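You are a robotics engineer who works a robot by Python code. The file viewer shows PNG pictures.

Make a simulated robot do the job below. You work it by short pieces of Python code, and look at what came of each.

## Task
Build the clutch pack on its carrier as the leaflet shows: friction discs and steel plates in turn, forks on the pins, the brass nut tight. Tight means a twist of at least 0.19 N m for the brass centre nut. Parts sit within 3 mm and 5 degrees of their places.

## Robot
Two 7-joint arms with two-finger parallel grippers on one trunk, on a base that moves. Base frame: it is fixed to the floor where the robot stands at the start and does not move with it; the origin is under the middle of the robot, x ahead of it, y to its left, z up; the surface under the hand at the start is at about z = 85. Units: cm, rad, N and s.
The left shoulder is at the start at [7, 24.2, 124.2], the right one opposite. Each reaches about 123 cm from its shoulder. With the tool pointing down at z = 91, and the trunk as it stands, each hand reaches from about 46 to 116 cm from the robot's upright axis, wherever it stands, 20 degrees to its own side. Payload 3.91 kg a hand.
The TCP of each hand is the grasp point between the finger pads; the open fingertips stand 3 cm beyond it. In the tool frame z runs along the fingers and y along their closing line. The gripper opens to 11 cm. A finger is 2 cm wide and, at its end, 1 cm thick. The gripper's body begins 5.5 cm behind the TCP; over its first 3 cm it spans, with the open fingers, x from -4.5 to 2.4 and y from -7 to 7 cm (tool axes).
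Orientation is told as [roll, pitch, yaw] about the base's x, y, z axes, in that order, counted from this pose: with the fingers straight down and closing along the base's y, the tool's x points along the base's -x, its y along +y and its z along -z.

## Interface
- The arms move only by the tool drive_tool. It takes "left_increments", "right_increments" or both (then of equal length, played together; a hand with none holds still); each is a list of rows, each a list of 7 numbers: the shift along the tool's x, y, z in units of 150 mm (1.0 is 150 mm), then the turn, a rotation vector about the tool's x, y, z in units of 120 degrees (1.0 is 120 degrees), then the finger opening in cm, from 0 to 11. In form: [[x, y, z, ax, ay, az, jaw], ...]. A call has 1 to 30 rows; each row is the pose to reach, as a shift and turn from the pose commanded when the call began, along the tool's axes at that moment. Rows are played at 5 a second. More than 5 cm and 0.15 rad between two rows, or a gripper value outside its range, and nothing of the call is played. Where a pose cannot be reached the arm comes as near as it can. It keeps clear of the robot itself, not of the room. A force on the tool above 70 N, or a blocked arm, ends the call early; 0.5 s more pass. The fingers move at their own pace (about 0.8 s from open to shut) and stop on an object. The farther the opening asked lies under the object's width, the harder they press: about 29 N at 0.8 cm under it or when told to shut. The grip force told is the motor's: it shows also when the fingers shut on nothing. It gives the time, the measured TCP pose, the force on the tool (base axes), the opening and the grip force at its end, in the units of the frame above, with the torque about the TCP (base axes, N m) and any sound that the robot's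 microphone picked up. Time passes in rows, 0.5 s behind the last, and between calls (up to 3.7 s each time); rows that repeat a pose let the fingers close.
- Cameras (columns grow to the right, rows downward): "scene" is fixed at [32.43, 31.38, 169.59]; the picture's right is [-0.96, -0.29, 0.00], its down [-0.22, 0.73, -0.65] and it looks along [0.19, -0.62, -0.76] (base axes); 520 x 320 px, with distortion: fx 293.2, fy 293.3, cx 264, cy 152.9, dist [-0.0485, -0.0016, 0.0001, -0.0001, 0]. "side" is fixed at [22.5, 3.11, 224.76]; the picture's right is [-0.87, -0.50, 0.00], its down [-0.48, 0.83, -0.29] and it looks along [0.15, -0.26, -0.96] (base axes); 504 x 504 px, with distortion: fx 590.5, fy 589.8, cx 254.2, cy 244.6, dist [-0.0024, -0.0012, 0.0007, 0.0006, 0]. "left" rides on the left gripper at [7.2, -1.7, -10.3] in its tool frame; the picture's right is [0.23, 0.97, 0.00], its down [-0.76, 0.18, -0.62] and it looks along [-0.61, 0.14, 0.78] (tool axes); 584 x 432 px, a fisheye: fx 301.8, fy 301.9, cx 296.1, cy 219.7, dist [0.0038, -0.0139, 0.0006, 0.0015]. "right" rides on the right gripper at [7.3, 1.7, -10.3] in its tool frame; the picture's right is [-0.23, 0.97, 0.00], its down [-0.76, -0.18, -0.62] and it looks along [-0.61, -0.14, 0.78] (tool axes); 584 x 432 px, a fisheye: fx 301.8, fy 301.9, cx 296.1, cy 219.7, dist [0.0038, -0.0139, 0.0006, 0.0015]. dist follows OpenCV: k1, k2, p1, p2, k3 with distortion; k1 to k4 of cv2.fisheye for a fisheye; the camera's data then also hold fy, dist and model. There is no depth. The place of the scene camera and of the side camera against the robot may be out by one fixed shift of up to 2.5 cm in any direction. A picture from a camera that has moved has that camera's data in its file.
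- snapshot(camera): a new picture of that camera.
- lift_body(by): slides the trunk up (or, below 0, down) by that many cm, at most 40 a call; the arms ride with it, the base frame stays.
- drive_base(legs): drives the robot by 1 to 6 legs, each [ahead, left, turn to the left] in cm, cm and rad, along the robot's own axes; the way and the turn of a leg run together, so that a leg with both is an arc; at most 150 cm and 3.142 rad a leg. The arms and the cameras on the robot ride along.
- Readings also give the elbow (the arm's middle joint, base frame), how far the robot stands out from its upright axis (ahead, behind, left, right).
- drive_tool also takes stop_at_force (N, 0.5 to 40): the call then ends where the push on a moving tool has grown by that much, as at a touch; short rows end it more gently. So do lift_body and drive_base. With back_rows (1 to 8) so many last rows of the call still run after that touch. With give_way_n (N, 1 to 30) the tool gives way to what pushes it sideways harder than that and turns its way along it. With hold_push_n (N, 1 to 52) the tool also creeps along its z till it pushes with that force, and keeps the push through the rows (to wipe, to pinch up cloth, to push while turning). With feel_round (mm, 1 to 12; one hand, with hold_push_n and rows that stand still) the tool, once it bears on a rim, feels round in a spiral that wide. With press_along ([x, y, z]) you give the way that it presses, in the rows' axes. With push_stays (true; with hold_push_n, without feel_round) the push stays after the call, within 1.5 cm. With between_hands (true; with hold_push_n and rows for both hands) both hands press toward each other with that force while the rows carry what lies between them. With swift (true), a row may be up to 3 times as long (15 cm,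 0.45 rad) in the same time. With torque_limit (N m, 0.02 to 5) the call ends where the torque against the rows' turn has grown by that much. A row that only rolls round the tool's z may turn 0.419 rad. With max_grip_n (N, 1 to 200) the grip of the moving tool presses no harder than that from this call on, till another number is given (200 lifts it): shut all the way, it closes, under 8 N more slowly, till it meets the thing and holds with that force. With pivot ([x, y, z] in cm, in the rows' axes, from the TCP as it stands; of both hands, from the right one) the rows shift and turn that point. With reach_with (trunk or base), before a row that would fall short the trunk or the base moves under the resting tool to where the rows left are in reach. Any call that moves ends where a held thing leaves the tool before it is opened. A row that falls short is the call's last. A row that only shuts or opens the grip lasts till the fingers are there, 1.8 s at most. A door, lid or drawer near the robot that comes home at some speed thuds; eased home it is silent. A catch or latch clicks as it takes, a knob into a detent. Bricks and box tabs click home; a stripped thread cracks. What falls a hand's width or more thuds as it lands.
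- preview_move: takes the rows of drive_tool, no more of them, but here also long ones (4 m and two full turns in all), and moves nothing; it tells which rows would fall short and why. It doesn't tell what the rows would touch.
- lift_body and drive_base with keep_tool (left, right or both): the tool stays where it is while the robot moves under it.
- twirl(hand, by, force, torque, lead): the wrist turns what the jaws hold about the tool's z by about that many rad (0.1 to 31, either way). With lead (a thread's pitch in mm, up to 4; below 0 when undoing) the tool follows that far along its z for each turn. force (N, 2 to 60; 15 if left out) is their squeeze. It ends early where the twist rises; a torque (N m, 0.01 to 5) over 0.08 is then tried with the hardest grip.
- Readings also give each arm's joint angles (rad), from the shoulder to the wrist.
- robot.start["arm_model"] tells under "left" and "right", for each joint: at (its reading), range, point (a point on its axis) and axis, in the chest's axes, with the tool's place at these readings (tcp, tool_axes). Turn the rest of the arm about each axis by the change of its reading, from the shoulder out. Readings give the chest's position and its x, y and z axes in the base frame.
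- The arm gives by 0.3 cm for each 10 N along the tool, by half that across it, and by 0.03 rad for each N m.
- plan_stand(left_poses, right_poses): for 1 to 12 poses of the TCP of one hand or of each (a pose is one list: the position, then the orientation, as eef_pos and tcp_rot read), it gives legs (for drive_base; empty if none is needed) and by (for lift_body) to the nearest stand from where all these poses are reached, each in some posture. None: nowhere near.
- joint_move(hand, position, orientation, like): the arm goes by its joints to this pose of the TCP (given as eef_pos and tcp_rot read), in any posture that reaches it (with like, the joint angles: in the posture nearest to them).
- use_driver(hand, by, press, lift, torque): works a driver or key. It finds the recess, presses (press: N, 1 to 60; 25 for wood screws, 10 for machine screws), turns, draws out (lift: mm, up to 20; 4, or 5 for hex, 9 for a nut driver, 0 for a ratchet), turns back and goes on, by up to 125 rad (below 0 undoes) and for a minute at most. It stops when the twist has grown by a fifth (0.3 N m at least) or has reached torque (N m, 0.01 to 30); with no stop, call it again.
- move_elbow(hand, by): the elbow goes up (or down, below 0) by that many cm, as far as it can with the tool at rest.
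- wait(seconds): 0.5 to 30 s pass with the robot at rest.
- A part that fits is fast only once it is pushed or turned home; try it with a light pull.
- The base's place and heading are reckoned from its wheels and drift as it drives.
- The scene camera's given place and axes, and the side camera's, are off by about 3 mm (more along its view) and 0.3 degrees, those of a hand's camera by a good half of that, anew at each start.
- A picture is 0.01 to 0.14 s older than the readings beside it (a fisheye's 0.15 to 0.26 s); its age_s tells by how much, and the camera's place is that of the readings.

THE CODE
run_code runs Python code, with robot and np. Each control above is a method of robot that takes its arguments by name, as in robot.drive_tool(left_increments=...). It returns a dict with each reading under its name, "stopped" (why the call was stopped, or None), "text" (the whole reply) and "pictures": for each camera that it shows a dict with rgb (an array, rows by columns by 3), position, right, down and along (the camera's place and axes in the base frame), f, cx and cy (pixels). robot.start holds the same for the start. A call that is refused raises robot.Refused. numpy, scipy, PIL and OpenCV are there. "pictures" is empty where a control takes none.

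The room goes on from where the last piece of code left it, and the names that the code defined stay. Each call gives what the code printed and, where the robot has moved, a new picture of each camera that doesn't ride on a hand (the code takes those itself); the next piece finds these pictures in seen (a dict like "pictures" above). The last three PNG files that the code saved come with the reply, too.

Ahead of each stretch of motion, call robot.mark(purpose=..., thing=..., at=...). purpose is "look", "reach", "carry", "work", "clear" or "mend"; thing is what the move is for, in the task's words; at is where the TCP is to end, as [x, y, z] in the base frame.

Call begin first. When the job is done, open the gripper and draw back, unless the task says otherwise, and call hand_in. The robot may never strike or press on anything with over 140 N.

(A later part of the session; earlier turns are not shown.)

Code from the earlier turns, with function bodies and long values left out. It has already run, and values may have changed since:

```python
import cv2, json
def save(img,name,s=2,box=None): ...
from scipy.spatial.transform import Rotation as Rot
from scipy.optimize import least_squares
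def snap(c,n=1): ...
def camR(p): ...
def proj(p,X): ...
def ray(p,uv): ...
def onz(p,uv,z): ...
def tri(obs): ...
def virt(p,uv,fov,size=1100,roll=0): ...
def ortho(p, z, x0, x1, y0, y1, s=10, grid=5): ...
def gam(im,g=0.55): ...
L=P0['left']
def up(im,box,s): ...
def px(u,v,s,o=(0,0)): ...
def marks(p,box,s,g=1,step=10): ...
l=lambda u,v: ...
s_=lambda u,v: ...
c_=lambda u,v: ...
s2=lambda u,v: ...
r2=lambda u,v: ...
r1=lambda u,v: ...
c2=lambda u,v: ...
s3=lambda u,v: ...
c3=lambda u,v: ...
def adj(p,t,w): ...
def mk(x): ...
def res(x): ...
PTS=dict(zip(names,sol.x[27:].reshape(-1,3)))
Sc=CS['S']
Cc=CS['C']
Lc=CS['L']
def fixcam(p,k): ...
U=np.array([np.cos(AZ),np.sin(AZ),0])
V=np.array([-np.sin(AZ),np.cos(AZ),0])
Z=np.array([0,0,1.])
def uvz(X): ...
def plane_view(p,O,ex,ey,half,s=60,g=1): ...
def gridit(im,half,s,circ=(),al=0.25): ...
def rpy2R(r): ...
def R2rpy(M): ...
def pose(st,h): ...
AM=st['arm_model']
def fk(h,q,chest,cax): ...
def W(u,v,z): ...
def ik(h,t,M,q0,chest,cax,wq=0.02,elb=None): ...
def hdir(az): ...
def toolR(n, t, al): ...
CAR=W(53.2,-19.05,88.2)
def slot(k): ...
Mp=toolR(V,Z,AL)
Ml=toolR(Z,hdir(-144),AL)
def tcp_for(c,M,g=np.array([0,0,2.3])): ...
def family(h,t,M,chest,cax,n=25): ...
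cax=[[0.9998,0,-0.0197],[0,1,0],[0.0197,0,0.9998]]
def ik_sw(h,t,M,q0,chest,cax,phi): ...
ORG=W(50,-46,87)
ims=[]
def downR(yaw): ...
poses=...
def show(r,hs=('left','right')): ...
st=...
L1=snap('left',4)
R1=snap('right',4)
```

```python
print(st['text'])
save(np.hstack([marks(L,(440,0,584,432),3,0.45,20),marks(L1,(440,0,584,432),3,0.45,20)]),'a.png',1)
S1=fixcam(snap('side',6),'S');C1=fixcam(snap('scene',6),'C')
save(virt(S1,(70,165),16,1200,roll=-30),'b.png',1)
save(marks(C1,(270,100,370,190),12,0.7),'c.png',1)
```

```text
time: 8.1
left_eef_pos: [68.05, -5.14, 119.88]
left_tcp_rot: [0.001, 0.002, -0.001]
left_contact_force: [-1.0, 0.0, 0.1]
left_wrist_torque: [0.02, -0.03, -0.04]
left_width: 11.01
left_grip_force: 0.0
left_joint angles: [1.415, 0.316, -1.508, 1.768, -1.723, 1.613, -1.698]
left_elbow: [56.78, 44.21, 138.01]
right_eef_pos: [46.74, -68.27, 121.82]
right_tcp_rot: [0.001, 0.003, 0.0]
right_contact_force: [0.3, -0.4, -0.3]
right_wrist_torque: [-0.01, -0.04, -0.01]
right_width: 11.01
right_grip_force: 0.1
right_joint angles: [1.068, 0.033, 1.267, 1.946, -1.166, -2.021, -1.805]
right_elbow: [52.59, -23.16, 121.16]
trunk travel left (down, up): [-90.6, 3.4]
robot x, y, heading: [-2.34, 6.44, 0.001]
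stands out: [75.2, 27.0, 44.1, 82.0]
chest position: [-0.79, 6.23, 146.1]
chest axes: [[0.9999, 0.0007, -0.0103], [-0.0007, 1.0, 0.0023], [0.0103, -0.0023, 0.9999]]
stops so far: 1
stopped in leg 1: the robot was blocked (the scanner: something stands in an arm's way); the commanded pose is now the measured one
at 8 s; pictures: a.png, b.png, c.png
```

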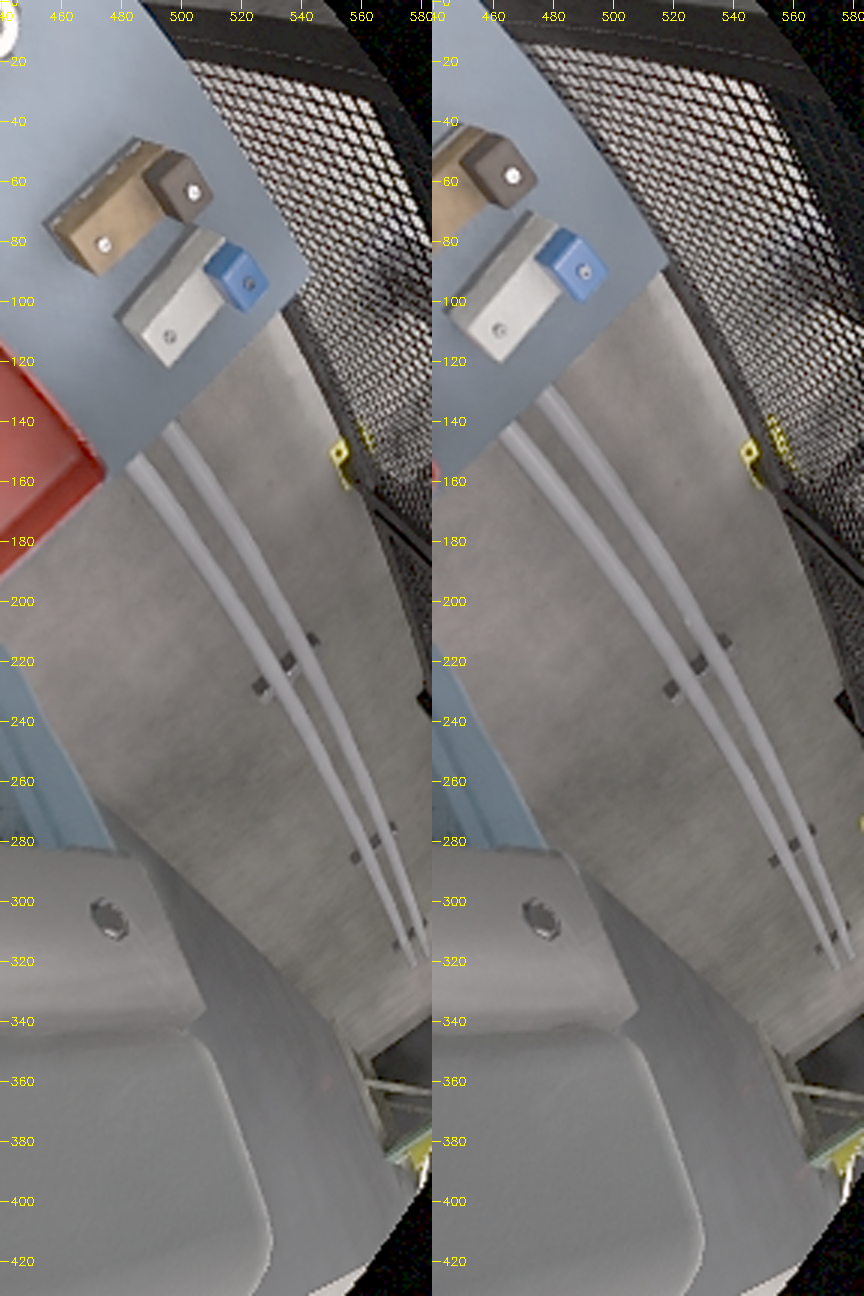

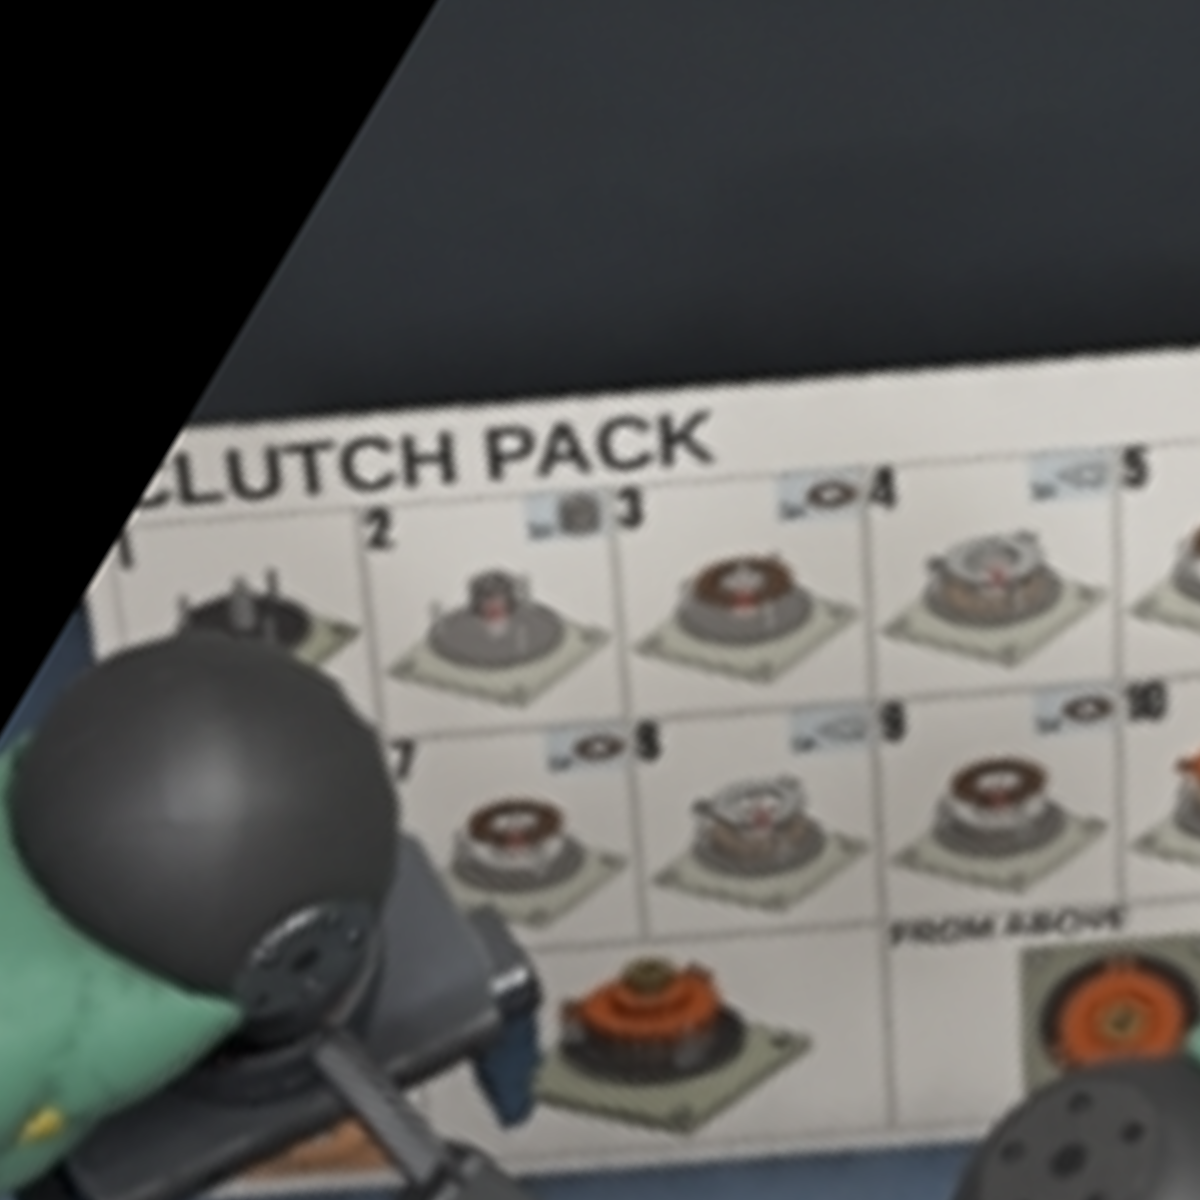

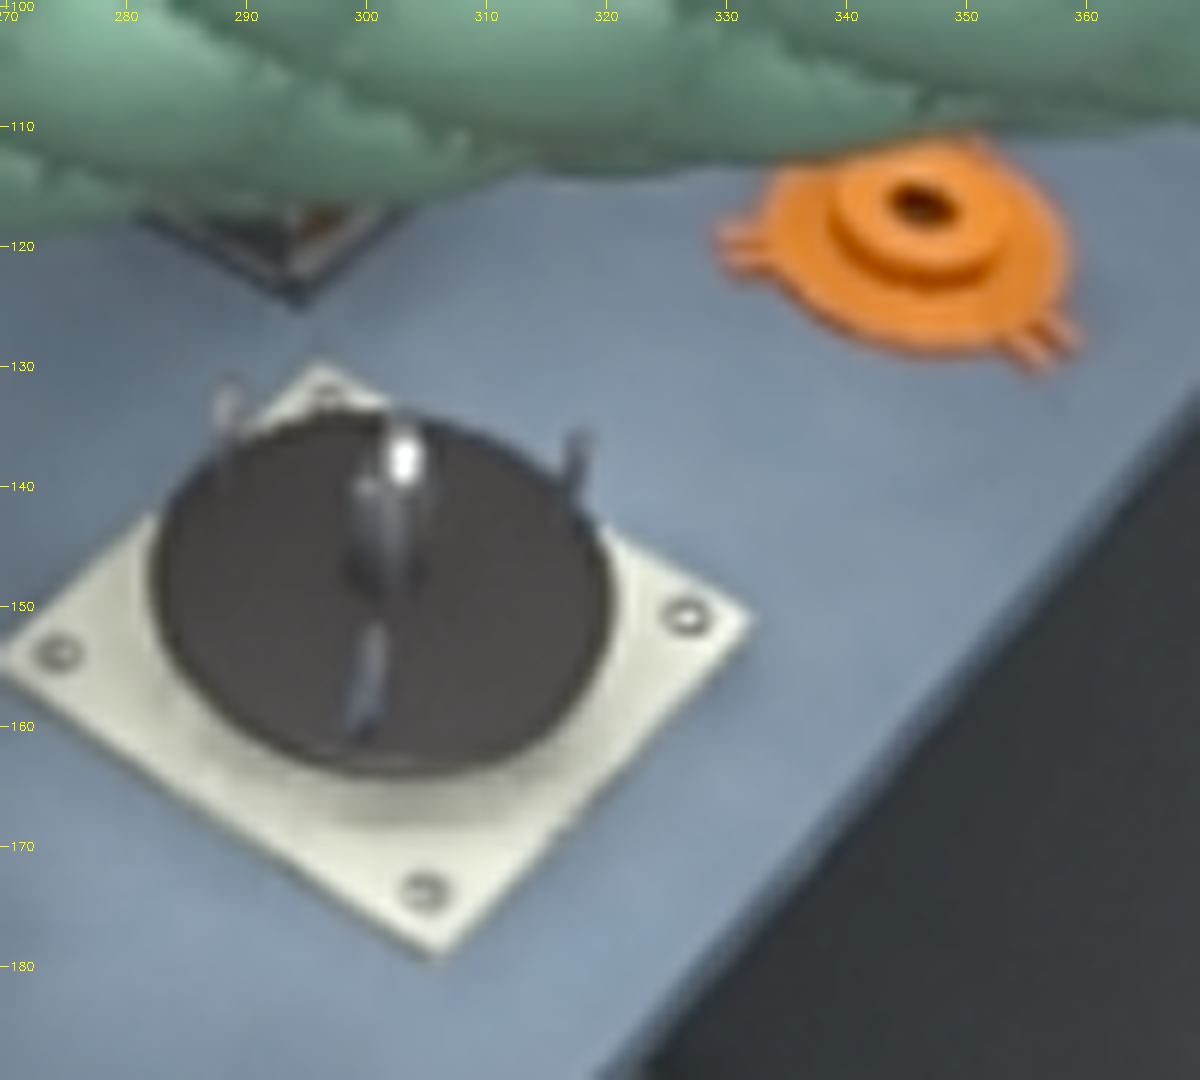

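```python
for p,uvs in ((L,[(552,151),(562,145),(533,104),(580,229)]),(L1,[(545,150),(556,148),(516,90),(577,229)])):
    print([uvz(onz(p,uv,0.5)).round(1) for uv in uvs])
def onu(p,uv,u):
    v=ray(p,uv); return p['position']+v*(u-p['position']@U)/(v@U)
for u in (10,15,20):
    print(u,[uvz(onu(p,uv,u)).round(1) for p,uv in ((L,(503,20)),(L,(562,35)),(L1,(472,15)),(L1,(548,28)),(L,(490,2)),(L,(548,8)),(L1,(530,2)))])
for h in ('left','right'):
    print(uvz(fk(h,st[h+'_joint angles'],np.array([0.3,6,146.1]),cax)[2]).round(1))
```

```text
[array([  8.9, 167.8,   0.5]), array([ -0.2, 170.9,   0.5]), array([  6.3, 129. ,   0.5]), array([  9.1, 272.9,   0.5])]
[array([  8. , 167.9,   0.5]), array([ -0.3, 174.3,   0.5]), array([  6.1, 119.4,   0.5]), array([  6.5, 274.7,   0.5])]
10 [array([10. , 65.4, 30.2]), array([10. , 65.9, 61.2]), array([10. , 65.6, 19.1]), array([10. , 65. , 62.8]), array([10. , 56.8, 30.4]), array([10. , 56.3, 61.5]), array([10. , 56.4, 61.6])]
15 [array([15. , 60.4, 39.7]), array([15. , 61. , 67.7]), array([15. , 60.7, 30.6]), array([15. , 60.2, 69.8]), array([15. , 52.7, 39.9]), array([15. , 52.3, 68. ]), array([15. , 52.5, 68.7])]
20 [array([20. , 55.5, 49.1]), array([20. , 56. , 74.3]), array([20. , 55.8, 42.1]), array([20. , 55.4, 76.8]), array([20. , 48.6, 49.3]), array([20. , 48.2, 74.5]), array([20. , 48.6, 75.9])]
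[[ -3.4  22.4 146.1]
 [ -6.9  30.4 146.1]
 [  4.9  41.1 143.5]
 [ 35.1  63.6 137.6]
 [ 46.5  51.8 137.8]
 [ 64.1  22.8 139.2]
 [ 64.1  22.8 133.7]]
[[  9.3  -6.  146.2]
 [ 12.8 -13.9 146.2]
 [ 25.9  -8.7 138.2]
 [ 58.4   0.5 120.7]
 [ 64.6 -13.6 126.4]
 [ 70.2 -43.6 141.3]
 [ 70.2 -43.6 135.8]]
at 8 s; pictures: none, as the robot has not moved
```

```python
def table(ch,cx=cax,phis=(-25,0,25,50,70,90)):
    for nm,c,M,q0 in [('hub',PTS['hub']-1.5*Z,downR(5),[.3,-.1,.3,2,-.4,-1.8,0]),('hubplace',CAR+9*Z,downR(-84),[.3,.1,.3,2,-.4,-1.8,0]),('nutplace',CAR+7*Z,downR(-84),[.3,.1,.3,2,-.4,-1.8,0]),('pick1',slot(1),Mp,[.3,.1,.3,2,-.4,-1.8,1.4]),('pick1up',slot(1)+9*Z,Mp,[.3,.1,.3,2,-.4,-1.8,1.4]),('pick7',slot(7),Mp,[.3,.1,.3,2,-.4,-1.8,1.4]),('pick7up',slot(7)+11*Z,Mp,[.3,.1,.3,2,-.4,-1.8,1.4]),('lay',CAR+1.3*Z,Ml,[-.7,.27,.4,2.15,1.4,-.88,1.96]),('layup',CAR+10*Z,Ml,[-.7,.27,.4,2.15,1.4,-.88,1.96]),('orange',ORG,downR(-84),[.3,.1,.3,2,-.4,-1.8,0])]:
        print(nm)
        for phi in phis:
            q,mg,pts=ik_sw('right',tcp_for(c,M),M,np.array(q0),ch,cx,phi)
            print('  ',phi,q.round(2),round(mg,2),uvz(pts[3]).round(0),uvz(pts[5]).round(0))
table(np.array([0.3,6,146.1]))
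```

```text
hub
   -25 [-0.04 -0.35 -0.16  1.92 -0.37 -1.9  -0.06] 0.05 [ 6.  4. 95.] [ 49.  26. 108.]
   0 [ 0.06 -0.02 -0.41  1.92 -0.   -1.97  0.33] 0.04 [17. -9. 92.] [ 49.  26. 108.]
   25 [ 0.24  0.27 -0.71  1.92  0.37 -1.9   0.71] 0.11 [ 31. -19.  95.] [ 49.  26. 108.]
   50 [ 0.53  0.48 -1.08  1.92  0.69 -1.71  1.04] 0.29 [ 46. -24. 104.] [ 49.  26. 108.]
   70 [ 0.83  0.57 -1.45  1.92  0.88 -1.5   1.25] 0.5 [ 55. -23. 114.] [ 49.  26. 108.]
   90 [ 1.15  0.55 -1.84  1.92  1.03 -1.26  1.42] 0.59 [ 63. -19. 125.] [ 49.  26. 108.]
hubplace
   -25 [ 0.17 -0.36  0.8   2.3  -0.42 -2.12  0.44] -0.11 [16.  5. 96.] [ 53. -19. 119.]
   0 [-0.08 -0.05  0.54  2.3  -0.   -2.2   0.92] -0.2 [ 11. -14.  92.] [ 53. -19. 119.]
   25 [-0.24  0.29  0.35  2.3   0.42 -2.12  1.41] -0.11 [ 11. -33.  96.] [ 53. -19. 119.]
   50 [-0.36  0.66  0.2   2.3   0.73 -1.89  1.78] 0.12 [ 16. -50. 106.] [ 53. -19. 119.]
   70 [-0.42  0.96  0.07  2.3   0.89 -1.65  2.01] 0.21 [ 22. -59. 117.] [ 53. -19. 119.]
   90 [-0.41  1.27 -0.11  2.3   1.   -1.38  2.21] 0.21 [ 31. -62. 130.] [ 53. -19. 119.]
nutplace
   -25 [ 0.15 -0.37  0.81  2.28 -0.4  -2.07  0.45] -0.07 [15.  5. 95.] [ 53. -19. 117.]
   0 [-0.1  -0.07  0.54  2.28 -0.   -2.16  0.92] -0.15 [ 10. -14.  92.] [ 53. -19. 117.]
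   25 [-0.26  0.28  0.34  2.28  0.4  -2.07  1.39] -0.07 [ 10. -33.  95.] [ 53. -19. 117.]
   50 [-0.37  0.65  0.18  2.28  0.7  -1.86  1.77] 0.15 [ 15. -49. 105.] [ 53. -19. 117.]
   70 [-0.42  0.95  0.04  2.28  0.86 -1.62  2.  ] 0.23 [ 22. -58. 116.] [ 53. -19. 117.]
   90 [-0.38  1.25 -0.16  2.28  0.97 -1.36  2.2 ] 0.23 [ 31. -62. 129.] [ 53. -19. 117.]
pick1
   -25 [ 0.31 -0.22  0.84  1.9  -0.81 -1.66  0.96] 0.19 [26.  1. 96.] [ 68. -21. 110.]
   0 [ 0.09  0.05  0.55  1.9  -0.51 -1.89  1.25] 0.12 [ 22. -15.  93.] [ 68. -21. 110.]
   25 [-0.05  0.36  0.3   1.9  -0.14 -2.    1.63] 0.0 [ 21. -32.  96.] [ 68. -21. 110.]
   50 [-0.12  0.69  0.06  1.9   0.27 -1.98  2.03] 0.03 [ 25. -47. 105.] [ 68. -21. 110.]
   70 [-0.1   0.97 -0.17  1.9   0.56 -1.86  2.31] 0.15 [ 31. -54. 115.] [ 68. -21. 110.]
   90 [ 0.12  1.22 -0.59  1.9   0.79 -1.68  2.55] 0.33 [ 38. -58. 126.] [ 68. -21. 110.]
pick1up
   -25 [ 0.37 -0.19  0.81  2.01 -0.87 -1.79  0.85] 0.21 [29.  2. 97.] [ 68. -21. 119.]
   0 [ 0.15  0.09  0.54  2.01 -0.55 -2.04  1.15] -0.04 [ 25. -16.  93.] [ 68. -21. 119.]
   25 [ 0.    0.41  0.32  2.01 -0.12 -2.17  1.57] -0.16 [ 25. -33.  97.] [ 68. -21. 119.]
   50 [-0.09  0.75  0.11  2.01  0.35 -2.13  2.02] -0.12 [ 28. -48. 107.] [ 68. -21. 119.]
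   70 [-0.1   1.04 -0.08  2.01  0.66 -1.98  2.32] 0.03 [ 32. -56. 118.] [ 68. -21. 119.]
   90 [ 0.11  1.31 -0.48  2.01  0.9  -1.76  2.55] 0.24 [ 38. -59. 131.] [ 68. -21. 119.]
pick7
   -25 [ 0.42 -0.01  1.16  1.76 -0.71 -1.52  0.68] 0.39 [35. -8. 97.] [ 68. -43. 110.]
   0 [ 0.14  0.16  0.89  1.76 -0.43 -1.71  0.97] 0.29 [ 26. -21.  94.] [ 68. -43. 110.]
   25 [-0.09  0.39  0.66  1.76 -0.1  -1.81  1.31] 0.2 [ 20. -36.  97.] [ 68. -43. 110.]
   50 [-0.29  0.67  0.46  1.76  0.24 -1.78  1.67] 0.22 [ 19. -49. 106.] [ 68. -43. 110.]
   70 [-0.43  0.91  0.33  1.76  0.5  -1.68  1.93] 0.33 [ 21. -58. 115.] [ 68. -43. 110.]
   90 [-0.56  1.16  0.2   1.76  0.72 -1.52  2.16] 0.48 [ 25. -63. 127.] [ 68. -43. 110.]
pick7up
   -25 [ 0.48  0.04  1.11  1.88 -0.77 -1.69  0.58] 0.31 [39. -9. 99.] [ 68. -43. 121.]
   0 [ 0.2   0.23  0.88  1.88 -0.46 -1.9   0.88] 0.1 [ 30. -23.  96.] [ 68. -43. 121.]
   25 [-0.06  0.47  0.69  1.88 -0.07 -2.    1.26] 0.01 [ 23. -38.  99.] [ 68. -43. 121.]
   50 [-0.29  0.75  0.55  1.88  0.33 -1.95  1.65] 0.05 [ 21. -52. 109.] [ 68. -43. 121.]
   70 [-0.5   0.98  0.48  1.88  0.6  -1.82  1.93] 0.19 [ 21. -60. 120.] [ 68. -43. 121.]
   90 [-0.79  1.22  0.53  1.88  0.83 -1.63  2.15] 0.36 [ 25. -65. 132.] [ 68. -43. 121.]
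lay
   -25 [ 0.2  -0.39  1.36  2.06  0.82 -2.05  1.48] -0.04 [16.  6. 96.] [ 44. -35.  99.]
   0 [-0.15 -0.25  1.    2.06  1.1  -1.73  1.71] 0.15 [ 3. -7. 93.] [ 44. -35.  99.]
   25 [-0.42 -0.02  0.72  2.06  1.3  -1.37  1.85] 0.39 [ -5. -24.  96.] [ 44. -35.  99.]
   50 [-0.63  0.28  0.5   2.06  1.48 -0.99  1.92] 0.45 [ -6. -41. 103.] [ 44. -35.  99.]
   70 [-0.75  0.54  0.35  2.06  1.64 -0.68  1.93] 0.4 [ -2. -52. 111.] [ 44. -35.  99.]
   90 [-0.86  0.82  0.22  2.06  1.91 -0.38  1.8 ] 0.29 [  6. -61. 120.] [ 44. -35.  99.]
layup
   -25 [ 0.24 -0.37  1.34  2.21  0.87 -2.16  1.65] -0.15 [18.  6. 96.] [ 44. -35. 108.]
   0 [-0.13 -0.22  1.01  2.21  1.14 -1.82  1.88] 0.18 [ 5. -8. 93.] [ 44. -35. 108.]
   25 [-0.41  0.02  0.75  2.21  1.31 -1.44  2.02] 0.3 [ -4. -25.  96.] [ 44. -35. 108.]
   50 [-0.65  0.32  0.57  2.21  1.46 -1.04  2.09] 0.3 [ -6. -43. 104.] [ 44. -35. 108.]
   70 [-0.81  0.58  0.46  2.21  1.58 -0.72  2.11] 0.3 [ -2. -55. 114.] [ 44. -35. 108.]
   90 [-0.97  0.85  0.39  2.21  1.77 -0.4   2.05] 0.18 [  5. -63. 124.] [ 44. -35. 108.]
orange
   -25 [ 0.33 -0.14  1.42  2.01 -0.36 -1.91 -0.07] 0.1 [27. -3. 95.] [ 50. -46. 108.]
   0 [-0.01 -0.03  1.13  2.01 -0.   -1.98  0.34] 0.03 [ 14. -15.  92.] [ 50. -46. 108.]
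   25 [-0.31  0.15  0.89  2.01  0.36 -1.91  0.74] 0.1 [  4. -30.  95.] [ 50. -46. 108.]
   50 [-0.57  0.4   0.71  2.01  0.66 -1.72  1.08] 0.29 [  0. -45. 104.] [ 50. -46. 108.]
   70 [-0.77  0.63  0.6   2.01  0.84 -1.51  1.3 ] 0.38 [  1. -56. 114.] [ 50. -46. 108.]
   90 [-0.98  0.87  0.54  2.01  0.98 -1.27  1.49] 0.18 [  6. -63. 125.] [ 50. -46. 108.]
at 8 s; pictures: none, as the robot has not moved
```

```python
CH=np.array([0.3,6,146.1])
def leanR(yaw,lean):
    return downR(yaw)@Rot.from_rotvec([0,-np.radians(lean),0]).as_matrix()
Mh=leanR(5,20); print(Mh)
POST=np.array([[8,58],[-1,58]])
def segd(a,b,p):
    t=np.clip((p-a)@(b-a)/((b-a)@(b-a)),0,1); return np.linalg.norm(a+t*(b-a)-p)
def simj(h,qa,qb,n=9):
    for s in np.linspace(0,1,n):
        t,M,pts,_=fk(h,qa+(qb-qa)*s,CH,cax); P_=uvz(pts)
        print(round(s,2),'tip',uvz(t+3*M[:,2]).round(0),'elbow',P_[3].round(0),'wrist',P_[5].round(0),'post',round(min(segd(P_[i,:2],P_[j,:2],p) for p in POST for i,j in ((2,3),(3,5))),1),np.degrees(R2rpy(M)).round(0))
tw=tcp_for(slot(7)+12*Z+1*V,Mp)
qR,mg,pts=ik_sw('right',tw,Mp,np.array([.3,.1,.3,2,-.4,-1.8,1.4]),CH,cax,8); print(qR,mg)
simj('right',np.array(st['right_joint angles']),qR)
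HUB=PTS['hub'].copy()
GH=np.array([0,0,1.9])
th=tcp_for(np.array([HUB[0],HUB[1],87.2])+9*Z-2*hdir(5),Mh,GH)
for phi in (0,15):
    qL,mg,pts=ik_sw('left',th,Mh,np.array([.1,0,-.1,2,0,1.7,-1.7]),CH,cax,phi); print(qL,mg)
    qL,mg,pts=ik_sw('left',th,Mh,np.array([.1,0,-.1,2,-3,1.7,-1.7]),CH,cax,phi); print(qL,mg)
for phi in (-20,0,20,40,60,85):
    q_,mg,pts=ik_sw('left',th,Mh,np.array(st['left_joint angles']),CH,cax,phi); print(phi,q_,mg,uvz(pts[3]))
    M2=leanR(-84,20)
    q_,mg,pts=ik_sw('left',tcp_for(CAR+10*Z,M2,GH),M2,q_,CH,cax,phi); print('     ',q_,mg,uvz(pts[3]))
```

```text
[[-0.936 -0.087  0.341]
 [-0.082  0.996  0.03 ]
 [-0.342  0.    -0.94 ]]
[ 0.118  0.3    0.796  1.902 -0.346 -1.975  0.998] 0.032422609638629085
0.0 tip [ 70. -44. 119.] elbow [ 58.   0. 121.] wrist [ 70. -44. 141.] post 69.1 [-0.  0.  0.]
0.12 tip [ 70. -46. 118.] elbow [ 56.  -2. 116.] wrist [ 70. -44. 140.] post 69.8 [ -6.   0. -17.]
0.25 tip [ 70. -48. 116.] elbow [ 53.  -6. 111.] wrist [ 70. -44. 138.] post 70.5 [-11.  -2. -33.]
0.38 tip [ 70. -50. 115.] elbow [ 50.  -9. 107.] wrist [ 70. -44. 136.] post 71.4 [-14.  -7. -47.]
0.5 tip [ 70. -51. 113.] elbow [ 46. -13. 103.] wrist [ 70. -44. 134.] post 72.2 [-15. -13. -60.]
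0.62 tip [ 70. -52. 111.] elbow [ 42. -16. 100.] wrist [ 70. -43. 132.] post 73.1 [-13. -18. -74.]
0.75 tip [ 70. -52. 109.] elbow [ 37. -20.  98.] wrist [ 70. -43. 129.] post 74.1 [-10. -23. -87.]
0.88 tip [ 69. -52. 106.] elbow [ 33. -24.  97.] wrist [ 69. -42. 126.] post 75.1 [  -5.  -26. -100.]
1.0 tip [ 68. -52. 103.] elbow [ 28. -28.  96.] wrist [ 68. -42. 122.] post 76.1 [   0.  -28. -114.]
[ 0.026 -0.009 -0.602  2.12  -0.229  4.424  0.593] -2.416973780175444
[ 0.026 -0.009 -0.602  2.12  -3.371  1.859 -2.549] -0.5082767147987419
[ 0.164  0.162 -0.756  2.12  -0.041  4.392  0.838] -2.3849852248606336
[ 0.164  0.162 -0.756  2.12  -3.183  1.891 -2.304] -0.32077437075399606
-20 [-0.12  -0.264 -0.431  2.12  -3.594  1.753 -2.853] -0.7321311653970719 [-3.57  14.641 94.299]
      [-0.002 -0.501 -0.876  1.636 -3.279  1.725 -3.761] -0.7590356392267377 [  6.379   4.984 100.052]
0 [ 0.026 -0.009 -0.602  2.12  -3.371  1.859 -2.549] -0.5082816350840123 [-2.215 29.483 92.074]
      [ 0.217 -0.359 -1.034  1.636 -3.008  1.726 -3.494] -0.49235185849134133 [13.091 15.061 98.071]
20 [ 0.217  0.214 -0.813  2.12  -3.119  1.891 -2.221] -0.2568809954080229 [ 1.847 43.823 94.299]
      [ 0.448 -0.253 -1.213  1.636 -2.748  1.656 -3.238] -0.2361489183767027 [ 21.051  24.186 100.051]
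40 [ 0.465  0.386 -1.078  2.12  -2.871  1.845 -1.895] -0.008358447905711053 [  8.127  55.931 100.706]
      [ 0.69  -0.19  -1.41   1.636 -2.513  1.527 -3.008] -0.0064405226855202 [ 29.299  31.256 105.754]
60 [ 0.77   0.483 -1.398  2.12  -2.654  1.728 -1.596] 0.2084918794998356 [ 15.868  64.346 110.522]
      [ 0.939 -0.176 -1.614  1.636 -2.31   1.351 -2.811] 0.19135484172094674 [ 36.841  35.419 114.491]
85 [ 1.181  0.467 -1.828  2.12  -2.447  1.507 -1.271] 0.39339953519485693 [ 26.168  68.178 125.754]
      [ 1.246 -0.227 -1.865  1.636 -2.094  1.084 -2.604] 0.17416388391668486 [ 43.906  35.809 128.05 ]
at 8 s; pictures: none, as the robot has not moved
```

```python
Mh=leanR(5,15)
th=tcp_for(np.array([HUB[0],HUB[1],87.2])+8*Z-1.5*hdir(5),Mh,GH)
qR,mg,pts=ik_sw('right',th,Mh,np.array([.3,-.1,.3,2,-.4,-1.8,0]),CH,cax,20); print(qR,mg)
simj('right',np.array(st['right_joint angles']),qR,11)
def stand(ru,rv,turn):
    Rz=Rot.from_euler('z',turn,degrees=True).as_matrix()
    ch=W(ru,rv,146.1)+Rz@np.array([2.64,-0.44,0]); cx=(Rz@np.array(cax).T).T
    return ch,cx
ch2,cx2=stand(-19,15.5,-26)
t,M,pts,_=fk('left',st['left_joint angles'],ch2,cx2);P_=uvz(pts);print(uvz(t),P_,min(segd(P_[i,:2],P_[j,:2],p) for p in POST for i,j in ((1,2),(2,3),(3,5))))
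table(ch2,cx2,(0,25,50,90))
```

```text
[ 0.157  0.252 -0.668  2.141  0.151 -1.875  0.662] 0.13172576534049374
0.0 tip [ 70. -44. 119.] elbow [ 58.   0. 121.] wrist [ 70. -44. 141.] post 69.1 [-0.  0.  0.]
0.1 tip [ 74. -43. 125.] elbow [ 57.  -1. 117.] wrist [ 72. -39. 146.] post 69.6 [-12.  -3.  -6.]
0.2 tip [ 78. -40. 129.] elbow [ 55.  -3. 114.] wrist [ 73. -33. 149.] post 70.1 [-22.  -9.  -8.]
0.3 tip [ 82. -34. 132.] elbow [ 52.  -5. 110.] wrist [ 74. -26. 150.] post 70.6 [-29. -16.  -7.]
0.4 tip [ 85. -26. 133.] elbow [ 50.  -7. 107.] wrist [ 74. -17. 150.] post 71.2 [-34. -22.  -4.]
0.5 tip [ 86. -16. 131.] elbow [ 47.  -9. 104.] wrist [ 73.  -8. 147.] post 71.8 [-35. -28.   1.]
0.6 tip [ 85.  -6. 126.] elbow [ 43. -11. 102.] wrist [ 71.   0. 142.] post 72.4 [-33. -31.   5.]
0.7 tip [ 81.   5. 119.] elbow [ 40. -13.  99.] wrist [ 67.   8. 136.] post 73.1 [-27. -32.   7.]
0.8 tip [ 73.  14. 111.] elbow [ 36. -15.  97.] wrist [ 61.  15. 129.] post 68.3 [-18. -30.   8.]
0.9 tip [ 62.  21. 102.] elbow [ 32. -17.  95.] wrist [ 53.  19. 122.] post 59.0 [ -9. -24.   6.]
1.0 tip [48. 25. 94.] elbow [ 27. -20.  94.] wrist [ 43.  23. 115.] post 49.9 [ -0. -15.   5.]
[ 50.742   1.37  120.242] [[-10.105  30.649 146.087]
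 [ -9.803  39.304 146.067]
 [  5.575  43.804 143.515]
 [ 42.504  50.744 137.623]
 [ 47.626  35.166 137.753]
 [ 50.735   1.403 139.246]
 [ 50.737   1.394 133.745]] 13.503889235261616
hub
   0 [ 0.3  -0.18 -0.53  1.55 -0.   -1.89  0.02] 0.12 [ 7.  2. 96.] [ 49.  26. 108.]
   25 [ 0.48  0.05 -0.85  1.55  0.39 -1.82  0.34] 0.18 [ 15. -10.  99.] [ 49.  26. 108.]
   50 [ 0.74  0.2  -1.2   1.55  0.74 -1.65  0.61] 0.35 [ 25. -18. 107.] [ 49.  26. 108.]
   90 [ 1.21  0.23 -1.83  1.55  1.2  -1.24  0.89] 0.63 [ 38. -20. 126.] [ 49.  26. 108.]
hubplace
   0 [ 0.33  0.03  0.11  1.79 -0.   -2.11  0.9 ] -0.1 [  9. -12.  96.] [ 53. -19. 119.]
   25 [ 0.34  0.36 -0.18  1.79  0.45 -2.03  1.29] -0.02 [  8. -28.  99.] [ 53. -19. 119.]
   50 [ 0.47  0.67 -0.54  1.79  0.82 -1.82  1.59] 0.19 [ 10. -42. 109.] [ 53. -19. 119.]
   90 [ 1.12  0.95 -1.49  1.79  1.24 -1.34  1.87] 0.67 [ 18. -52. 131.] [ 53. -19. 119.]
nutplace
   0 [ 0.31  0.03  0.11  1.77 -0.   -2.07  0.9 ] -0.07 [  8. -12.  96.] [ 53. -19. 117.]
   25 [ 0.33  0.36 -0.18  1.77  0.44 -2.    1.28] 0.01 [  7. -28.  99.] [ 53. -19. 117.]
   50 [ 0.46  0.66 -0.54  1.77  0.8  -1.79  1.57] 0.21 [  9. -42. 108.] [ 53. -19. 117.]
   90 [ 1.09  0.94 -1.49  1.77  1.22 -1.32  1.87] 0.69 [ 18. -52. 130.] [ 53. -19. 117.]
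pick1
   0 [ 0.55  0.06  0.1   1.26 -0.49 -1.71  1.33] 0.3 [ 19. -14. 102.] [ 68. -21. 110.]
   25 [ 0.57  0.3  -0.27  1.26 -0.1  -1.79  1.59] 0.22 [ 19. -25. 104.] [ 68. -21. 110.]
   50 [ 0.69  0.52 -0.68  1.26  0.31 -1.76  1.86] 0.25 [ 20. -35. 111.] [ 68. -21. 110.]
   90 [ 1.12  0.71 -1.51  1.26  0.89 -1.52  2.21] 0.49 [ 26. -43. 127.] [ 68. -21. 110.]
pick1up
   0 [ 0.59  0.06  0.1   1.38 -0.5  -1.85  1.25] 0.16 [ 21. -14. 103.] [ 68. -21. 119.]
   25 [ 0.62  0.33 -0.26  1.38 -0.08 -1.93  1.54] 0.07 [ 20. -27. 106.] [ 68. -21. 119.]
   50 [ 0.74  0.56 -0.66  1.38  0.35 -1.89  1.84] 0.11 [ 21. -37. 113.] [ 68. -21. 119.]
   90 [ 1.22  0.76 -1.52  1.38  0.95 -1.61  2.21] 0.39 [ 26. -45. 132.] [ 68. -21. 119.]
pick7
   0 [ 0.65  0.22  0.29  1.05 -0.45 -1.52  1.15] 0.48 [ 22. -23. 106.] [ 68. -43. 110.]
   25 [ 0.63  0.43 -0.09  1.05 -0.08 -1.58  1.37] 0.42 [ 19. -33. 108.] [ 68. -43. 110.]
   50 [ 0.7   0.63 -0.5   1.05  0.3  -1.56  1.59] 0.45 [ 18. -41. 114.] [ 68. -43. 110.]
   90 [ 1.05  0.83 -1.36  1.05  0.86 -1.36  1.89] 0.65 [ 21. -48. 127.] [ 68. -43. 110.]
pick7up
   0 [ 0.69  0.23  0.28  1.2  -0.45 -1.7   1.07] 0.31 [ 24. -24. 108.] [ 68. -43. 121.]
   25 [ 0.66  0.47 -0.08  1.2  -0.06 -1.76  1.31] 0.25 [ 20. -34. 110.] [ 68. -43. 121.]
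   50 [ 0.74  0.69 -0.49  1.2   0.34 -1.72  1.57] 0.28 [ 18. -44. 117.] [ 68. -43. 121.]
   90 [ 1.18  0.92 -1.4   1.2   0.93 -1.48  1.89] 0.52 [ 20. -51. 133.] [ 68. -43. 121.]
lay
   0 [ 0.14  0.05  0.4   1.63  1.08 -1.59  1.79] 0.41 [ -1. -14.  93.] [ 44. -35.  99.]
   25 [ 0.07  0.35  0.1   1.63  1.35 -1.29  1.9 ] 0.72 [ -6. -28.  96.] [ 44. -35.  99.]
   50 [ 0.08  0.65 -0.22  1.63  1.63 -0.96  1.93] 0.89 [ -6. -42. 103.] [ 44. -35.  99.]
   90 [ 0.52  1.05 -1.07  1.63  2.34 -0.48  1.61] 0.52 [  3. -55. 121.] [ 44. -35.  99.]
layup
   0 [ 0.17  0.07  0.4   1.76  1.09 -1.67  1.94] 0.33 [  1. -15.  94.] [ 44. -35. 108.]
   25 [ 0.09  0.38  0.13  1.76  1.34 -1.35  2.06] 0.66 [ -5. -30.  97.] [ 44. -35. 108.]
   50 [ 0.1   0.7  -0.17  1.76  1.59 -1.    2.09] 0.75 [ -5. -44. 105.] [ 44. -35. 108.]
   90 [ 0.58  1.13 -1.05  1.76  2.24 -0.48  1.82] 0.63 [  2. -57. 126.] [ 44. -35. 108.]
orange
   0 [ 0.33  0.17  0.48  1.5  -0.   -1.87  0.51] 0.14 [  8. -21.  97.] [ 50. -46. 108.]
   25 [ 0.24  0.44  0.17  1.5   0.39 -1.81  0.82] 0.2 [  2. -34. 100.] [ 50. -46. 108.]
   50 [ 0.24  0.73 -0.15  1.5   0.75 -1.64  1.08] 0.36 [ -0. -45. 107.] [ 50. -46. 108.]
   90 [ 0.65  1.11 -1.03  1.5   1.21 -1.23  1.36] 0.77 [  4. -57. 126.] [ 50. -46. 108.]
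at 8 s; pictures: none, as the robot has not moved
```

```python
from scipy.interpolate import CubicSpline, PchipInterpolator
from scipy.ndimage import gaussian_filter1d, map_coordinates, gaussian_filter
from scipy.spatial.transform import Slerp
CMD={h:pose(st,h) for h in ('left','right')}
JAW={'left':11.,'right':11.}
def plan(h,wps,g=np.zeros(3),vmax=4.2,wmax=0.13,acc=0.28,blend=0.8):
    # wps: (point, R, jaw[, speed factor]); point = tool point g. Returns list of (tcp,R,jaw)
    t0,M0=CMD[h]; W_=[(t0+M0@g,M0,JAW[h],1)]+[tuple(w)+(1,)*(4-len(w)) for w in wps]
    T=[0]
    for a,b in zip(W_[:-1],W_[1:]):
        T.append(T[-1]+max(np.linalg.norm(b[0]-a[0])/vmax,Rot.from_matrix(a[1].T@b[1]).magnitude()/wmax,0.05)/b[3])
    T=np.array(T); ds=0.02; s=np.linspace(0,T[-1],int(T[-1]/ds)+2)
    Q=Slerp(T,Rot.from_matrix([w[1] for w in W_]))(s).as_quat()
    for i in range(1,len(Q)):
        if Q[i]@Q[i-1]<0: Q[i]*=-1
    Y=np.column_stack([np.interp(s,T,[w[0][k] for w in W_]) for k in range(3)]+[Q])
    if len(wps)>1:
        n=len(s); E=np.vstack([2*Y[0]-Y[:0:-1],Y,2*Y[-1]-Y[-2::-1]])
        Y2=gaussian_filter1d(E,min(blend,T[-1]/4.5)/ds,axis=0,mode='nearest')[n-1:2*n-1]; Y2[0]=Y[0];Y2[-1]=Y[-1];Y=Y2
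    Ltot=T[-1]; vp=min(1,np.sqrt(Ltot*acc)); ta=vp/acc; tt=Ltot/vp+ta; N=max(1,int(np.ceil(tt-0.05)))
    out=[]
    for t in np.arange(1,N+1)*tt/N:
        si=0.5*acc*t*t if t<ta else (Ltot-0.5*acc*(tt-t)**2 if t>tt-ta else vp*(t-ta/2))
        y=np.array([np.interp(si,s,Y[:,k]) for k in range(7)]); M=Rot.from_quat(y[3:]).as_matrix()
        out.append((y[:3]-M@g,M,float(W_[min(len(W_)-1,max(1,np.searchsorted(T,si-1e-9)))][2])))
    return out
def rows_of(h,path):
    t0,M0=CMD[h]
    return [[float(v) for v in np.concatenate([M0.T@(t-t0)/15,Rot.from_matrix(M0.T@M).as_rotvec()/np.radians(120),[j]])] for t,M,j in path]
def run(h,path,quiet=False,**kw):
    global st
    assert len(path)<=30,len(path)
    st=robot.drive_tool(**{h+'_increments':rows_of(h,path)},**kw)
    if st['stopped'] or 'hold_push_n' in kw or 'give_way_n' in kw or 'commanded pose is now' in st['text']: CMD[h]=pose(st,h)
    else: CMD[h]=(path[-1][0],path[-1][1])
    JAW[h]=path[-1][2]
    if not quiet:
        show(st,(h,)); t,M=pose(st,h); print('   rows',len(path),'err',t-path[-1][0],Rot.from_matrix(M@path[-1][1].T).as_rotvec())
    return st
def mark(purpose,thing,at): robot.mark(purpose=purpose,thing=thing,at=[round(float(v),2) for v in at])
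def simpath(h,path,ch,cx,every=2):
    q=np.array(st[h+'_joint angles'])
    for i,(t,M,j) in enumerate(path):
        q,e=ik(h,t,M,q,ch,cx,wq=0.3); P_=uvz(fk(h,q,ch,cx)[2])
        if i%every==0 or i==len(path)-1: print(i,uvz(t).round(1),q.round(2),'elbow',P_[3].round(0),'wrist',P_[5].round(0),round(e,2))
via=W(53,-19,106); Mv=leanR(0,20)
path=plan('right',[(via,Mv,11),(th,Mh,6.5)])
simpath('right',path,CH,cax)
print(robot.preview_move(right_increments=rows_of('right',path))['text'])
```

```text
0 [ 70.2 -43.  121.6] [ 1.07  0.01  1.28  1.95 -1.17 -2.01 -1.8 ] elbow [ 58.   1. 121.] wrist [ 70. -43. 141.] 0.0
2 [ 67.9 -39.8 119.5] [ 1.05 -0.06  1.31  2.04 -1.12 -2.   -1.81] elbow [ 56.   5. 120.] wrist [ 67. -40. 138.] 0.0
4 [ 63.8 -34.1 115.8] [ 1.02 -0.2   1.37  2.19 -1.01 -1.97 -1.81] elbow [ 52.  11. 118.] wrist [ 62. -35. 135.] 0.0
6 [ 59.6 -28.2 112. ] [ 0.99 -0.35  1.45  2.32 -0.87 -1.92 -1.79] elbow [ 46.  18. 118.] wrist [ 56. -30. 131.] 0.0
8 [ 55.4 -22.3 108.2] [ 0.84 -0.4   1.44  2.38 -0.64 -2.01 -1.7 ] elbow [ 41.  18. 112.] wrist [ 52. -29. 127.] 3.95
10 [ 52.6 -15.4 105.4] [ 1.72 -0.4   2.36  2.47 -0.73 -1.25 -2.3 ] elbow [ 51.  24. 150.] wrist [ 47. -18. 123.] 0.0
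12 [ 51.5  -7.6 103.7] [ 1.84 -0.4   2.57  2.46 -0.67 -1.09 -2.36] elbow [ 50.  24. 156.] wrist [ 47. -12. 122.] 1.86
14 [ 50.5   0.4 102. ] [ 1.83 -0.4   2.57  2.4  -0.78 -1.14 -2.29] elbow [ 50.  24. 156.] wrist [ 49. -11. 120.] 8.5
16 [ 49.5   8.4 100.4] [ 1.81 -0.4   2.57  2.32 -0.88 -1.18 -2.22] elbow [ 51.  24. 154.] wrist [ 52. -10. 118.] 15.08
18 [48.5 16.3 98.8] [ 1.77 -0.4   2.57  2.22 -0.97 -1.21 -2.12] elbow [ 51.  24. 153.] wrist [ 55.  -9. 115.] 21.54
20 [47.6 22.7 97.5] [ 1.74 -0.4   2.57  2.1  -1.05 -1.23 -2.02] elbow [ 51.  24. 151.] wrist [ 59.  -6. 112.] 26.62
22 [47.4 24.9 97. ] [ 1.72 -0.4   2.57  2.05 -1.08 -1.23 -1.98] elbow [ 51.  24. 150.] wrist [ 61.  -5. 111.] 28.28
right hand would fall short: row 13, 14, 15, 16, 17, 18, 19, 20, 21, 22, 23 (row 13: the arm would meet the robot's body; short by 2.8 cm and 0.0 rad; another posture of the arm reaches the last pose; with reach_with the robot looks for a place from which the rows are in reach)
at 8 s; pictures: scene, side
```

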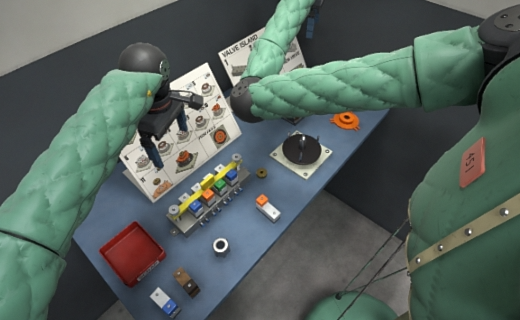

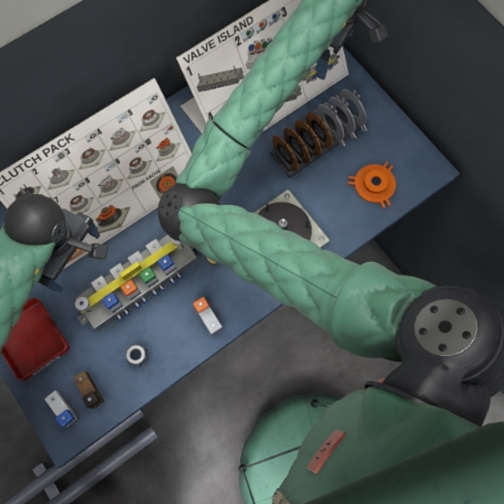

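```python
via=W(53,-17,102); Mv=leanR(-5,26)
qV,mg,pts=ik_sw('right',via,Mv,np.array([.1,.1,.3,2,0,-1.8,0]),CH,cax,18); print(qV,mg)
simj('right',np.array(st['right_joint angles']),qV,11)
_c=CMD['right'];_q=st['right_joint angles']
CMD['right']=(via,Mv); st['right_joint angles']=qV
simpath('right',plan('right',[(th,Mh,6.5)]),CH,cax)
CMD['right']=_c; st['right_joint angles']=_q
```

```text
[-0.338  0.106  0.443  2.447  0.352 -1.702 -0.12 ] 0.0666571202813846
0.0 tip [ 70. -44. 119.] elbow [ 58.   0. 121.] wrist [ 70. -44. 141.] post 69.1 [-0.  0.  0.]
0.1 tip [ 70. -45. 119.] elbow [ 55.  -1. 115.] wrist [ 68. -42. 140.] post 69.4 [-9. -1. -5.]
0.2 tip [ 70. -46. 118.] elbow [ 51.  -4. 109.] wrist [ 67. -40. 139.] post 69.8 [-17.  -4.  -8.]
0.3 tip [ 70. -46. 117.] elbow [ 46.  -6. 104.] wrist [ 65. -38. 137.] post 70.3 [-23.  -8.  -9.]
0.4 tip [ 71. -44. 116.] elbow [ 41.  -9. 100.] wrist [ 64. -35. 135.] post 70.8 [-28. -12.  -8.]
0.5 tip [ 71. -41. 115.] elbow [ 35. -12.  97.] wrist [ 62. -32. 133.] post 71.5 [-30. -17.  -6.]
0.6 tip [ 70. -37. 113.] elbow [ 28. -15.  94.] wrist [ 60. -30. 130.] post 72.2 [-30. -21.  -3.]
0.7 tip [ 68. -33. 110.] elbow [ 22. -18.  93.] wrist [ 57. -27. 127.] post 73.0 [-27. -24.  -1.]
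0.8 tip [ 65. -27. 106.] elbow [ 15. -21.  92.] wrist [ 54. -24. 125.] post 73.9 [-20. -27.  -0.]
0.9 tip [ 61. -22. 103.] elbow [  9. -24.  93.] wrist [ 50. -22. 122.] post 74.8 [-11. -28.  -2.]
1.0 tip [ 54. -17.  99.] elbow [  2. -27.  95.] wrist [ 45. -20. 119.] post 75.8 [  0. -26.  -5.]
0 [ 52.9 -16.4 101.9] [-0.34  0.1   0.43  2.45  0.34 -1.7  -0.12] elbow [  2. -27.  95.] wrist [ 45. -19. 119.] 0.0
2 [ 52.3 -12.  101.4] [-0.32  0.08  0.33  2.45  0.25 -1.73 -0.09] elbow [  2. -25.  94.] wrist [ 45. -15. 119.] 0.0
4 [ 51.3  -4.1 100.5] [-0.27  0.03  0.15  2.44  0.11 -1.77 -0.04] elbow [  3. -21.  93.] wrist [ 44.  -7. 118.] 0.0
6 [50.2  4.  99.5] [-0.22 -0.02 -0.02  2.39 -0.03 -1.8  -0.  ] elbow [  4. -17.  93.] wrist [ 44.   1. 117.] 0.0
8 [49.1 12.1 98.6] [-0.17 -0.08 -0.17  2.31 -0.14 -1.83  0.04] elbow [  5. -12.  93.] wrist [ 44.   9. 117.] 0.0
10 [48.  19.9 97.6] [-0.12 -0.14 -0.28  2.21 -0.23 -1.84  0.08] elbow [ 6. -7. 93.] wrist [ 43.  17. 116.] 0.0
12 [47.4 24.4 97.1] [-0.08 -0.18 -0.33  2.15 -0.26 -1.84  0.1 ] elbow [ 7. -5. 93.] wrist [ 43.  22. 115.] 0.0
13 [47.4 24.9 97. ] [-0.08 -0.19 -0.34  2.14 -0.27 -1.84  0.1 ] elbow [ 7. -4. 93.] wrist [ 43.  23. 115.] 0.0
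at 8 s; pictures: none, as the robot has not moved
```

```python
via=W(52,-15,103); Mv=leanR(-5,18)
qV,mg,pts=ik_sw('right',via,Mv,np.array([.1,.1,.3,2,0,-1.8,0]),CH,cax,34); print(qV,mg)
simj('right',np.array(st['right_joint angles']),qV,6)
assert uvz(pts[3])[1]>-48 and mg>0.02
mark('reach','splined hub',th)
st=robot.joint_move(hand='right',position=[float(v) for v in via],orientation=[float(v) for v in R2rpy(Mv)],like=[float(v) for v in qV]); show(st)
CMD['right']=(via,Mv) if not st['stopped'] else pose(st,'right')
R2=snap('right',4); R2['tool']=pose(st,'right')
save(gam(R2['rgb'],0.8),'r.png')
print(robot.preview_move(right_increments=rows_of('right',plan('right',[(th,Mh,6.5)])))['text'])
```

```text
[-0.371  0.398  0.272  2.457  0.464 -1.787  0.226] 0.0564441846506738
0.0 tip [ 70. -44. 119.] elbow [ 58.   0. 121.] wrist [ 70. -44. 141.] post 69.1 [-0.  0.  0.]
0.2 tip [ 70. -48. 121.] elbow [ 52.  -7. 109.] wrist [ 66. -42. 142.] post 70.8 [-20.  -6. -12.]
0.4 tip [ 72. -46. 122.] elbow [ 42. -15. 101.] wrist [ 64. -36. 140.] post 72.7 [-32. -17. -12.]
0.6 tip [ 73. -38. 119.] elbow [ 31. -23.  96.] wrist [ 61. -29. 136.] post 75.0 [-34. -26.  -4.]
0.8 tip [ 67. -26. 110.] elbow [ 19. -32.  95.] wrist [ 55. -22. 129.] post 77.5 [-22. -28.  -1.]
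1.0 tip [ 53. -15. 100.] elbow [  8. -40.  99.] wrist [ 46. -17. 121.] post 80.0 [  0. -18.  -5.]
t 15.0 stopped None chest [-1.24, 6.23, 146.1]
left uvz [ 64.234  22.961 119.89 ] [68.02, -5.15, 119.89] [0.001, 0.002, -0.001] F [-0.3, -0.1, -0.1] T [-0.03, -0.02, -0.03] w 11.01 0.0 
   q [1.412, 0.314, -1.508, 1.756, -1.721, 1.609, -1.707] elbow [ 34.  63. 138.]
right uvz [ 51.954 -14.929 102.93 ] [41.39, -34.77, 102.93] [0.0, -0.316, -0.088] F [0.0, -0.5, -0.2] T [-0.01, 0.04, -0.03] w 11.01 0.1 
   q [-0.436, 0.67, 0.182, 2.457, 0.576, -1.648, 0.485] elbow [ 12. -51. 107.]
  > stops so far: 1
every row is in reach
at 15 s; pictures: scene, side, r.png
```

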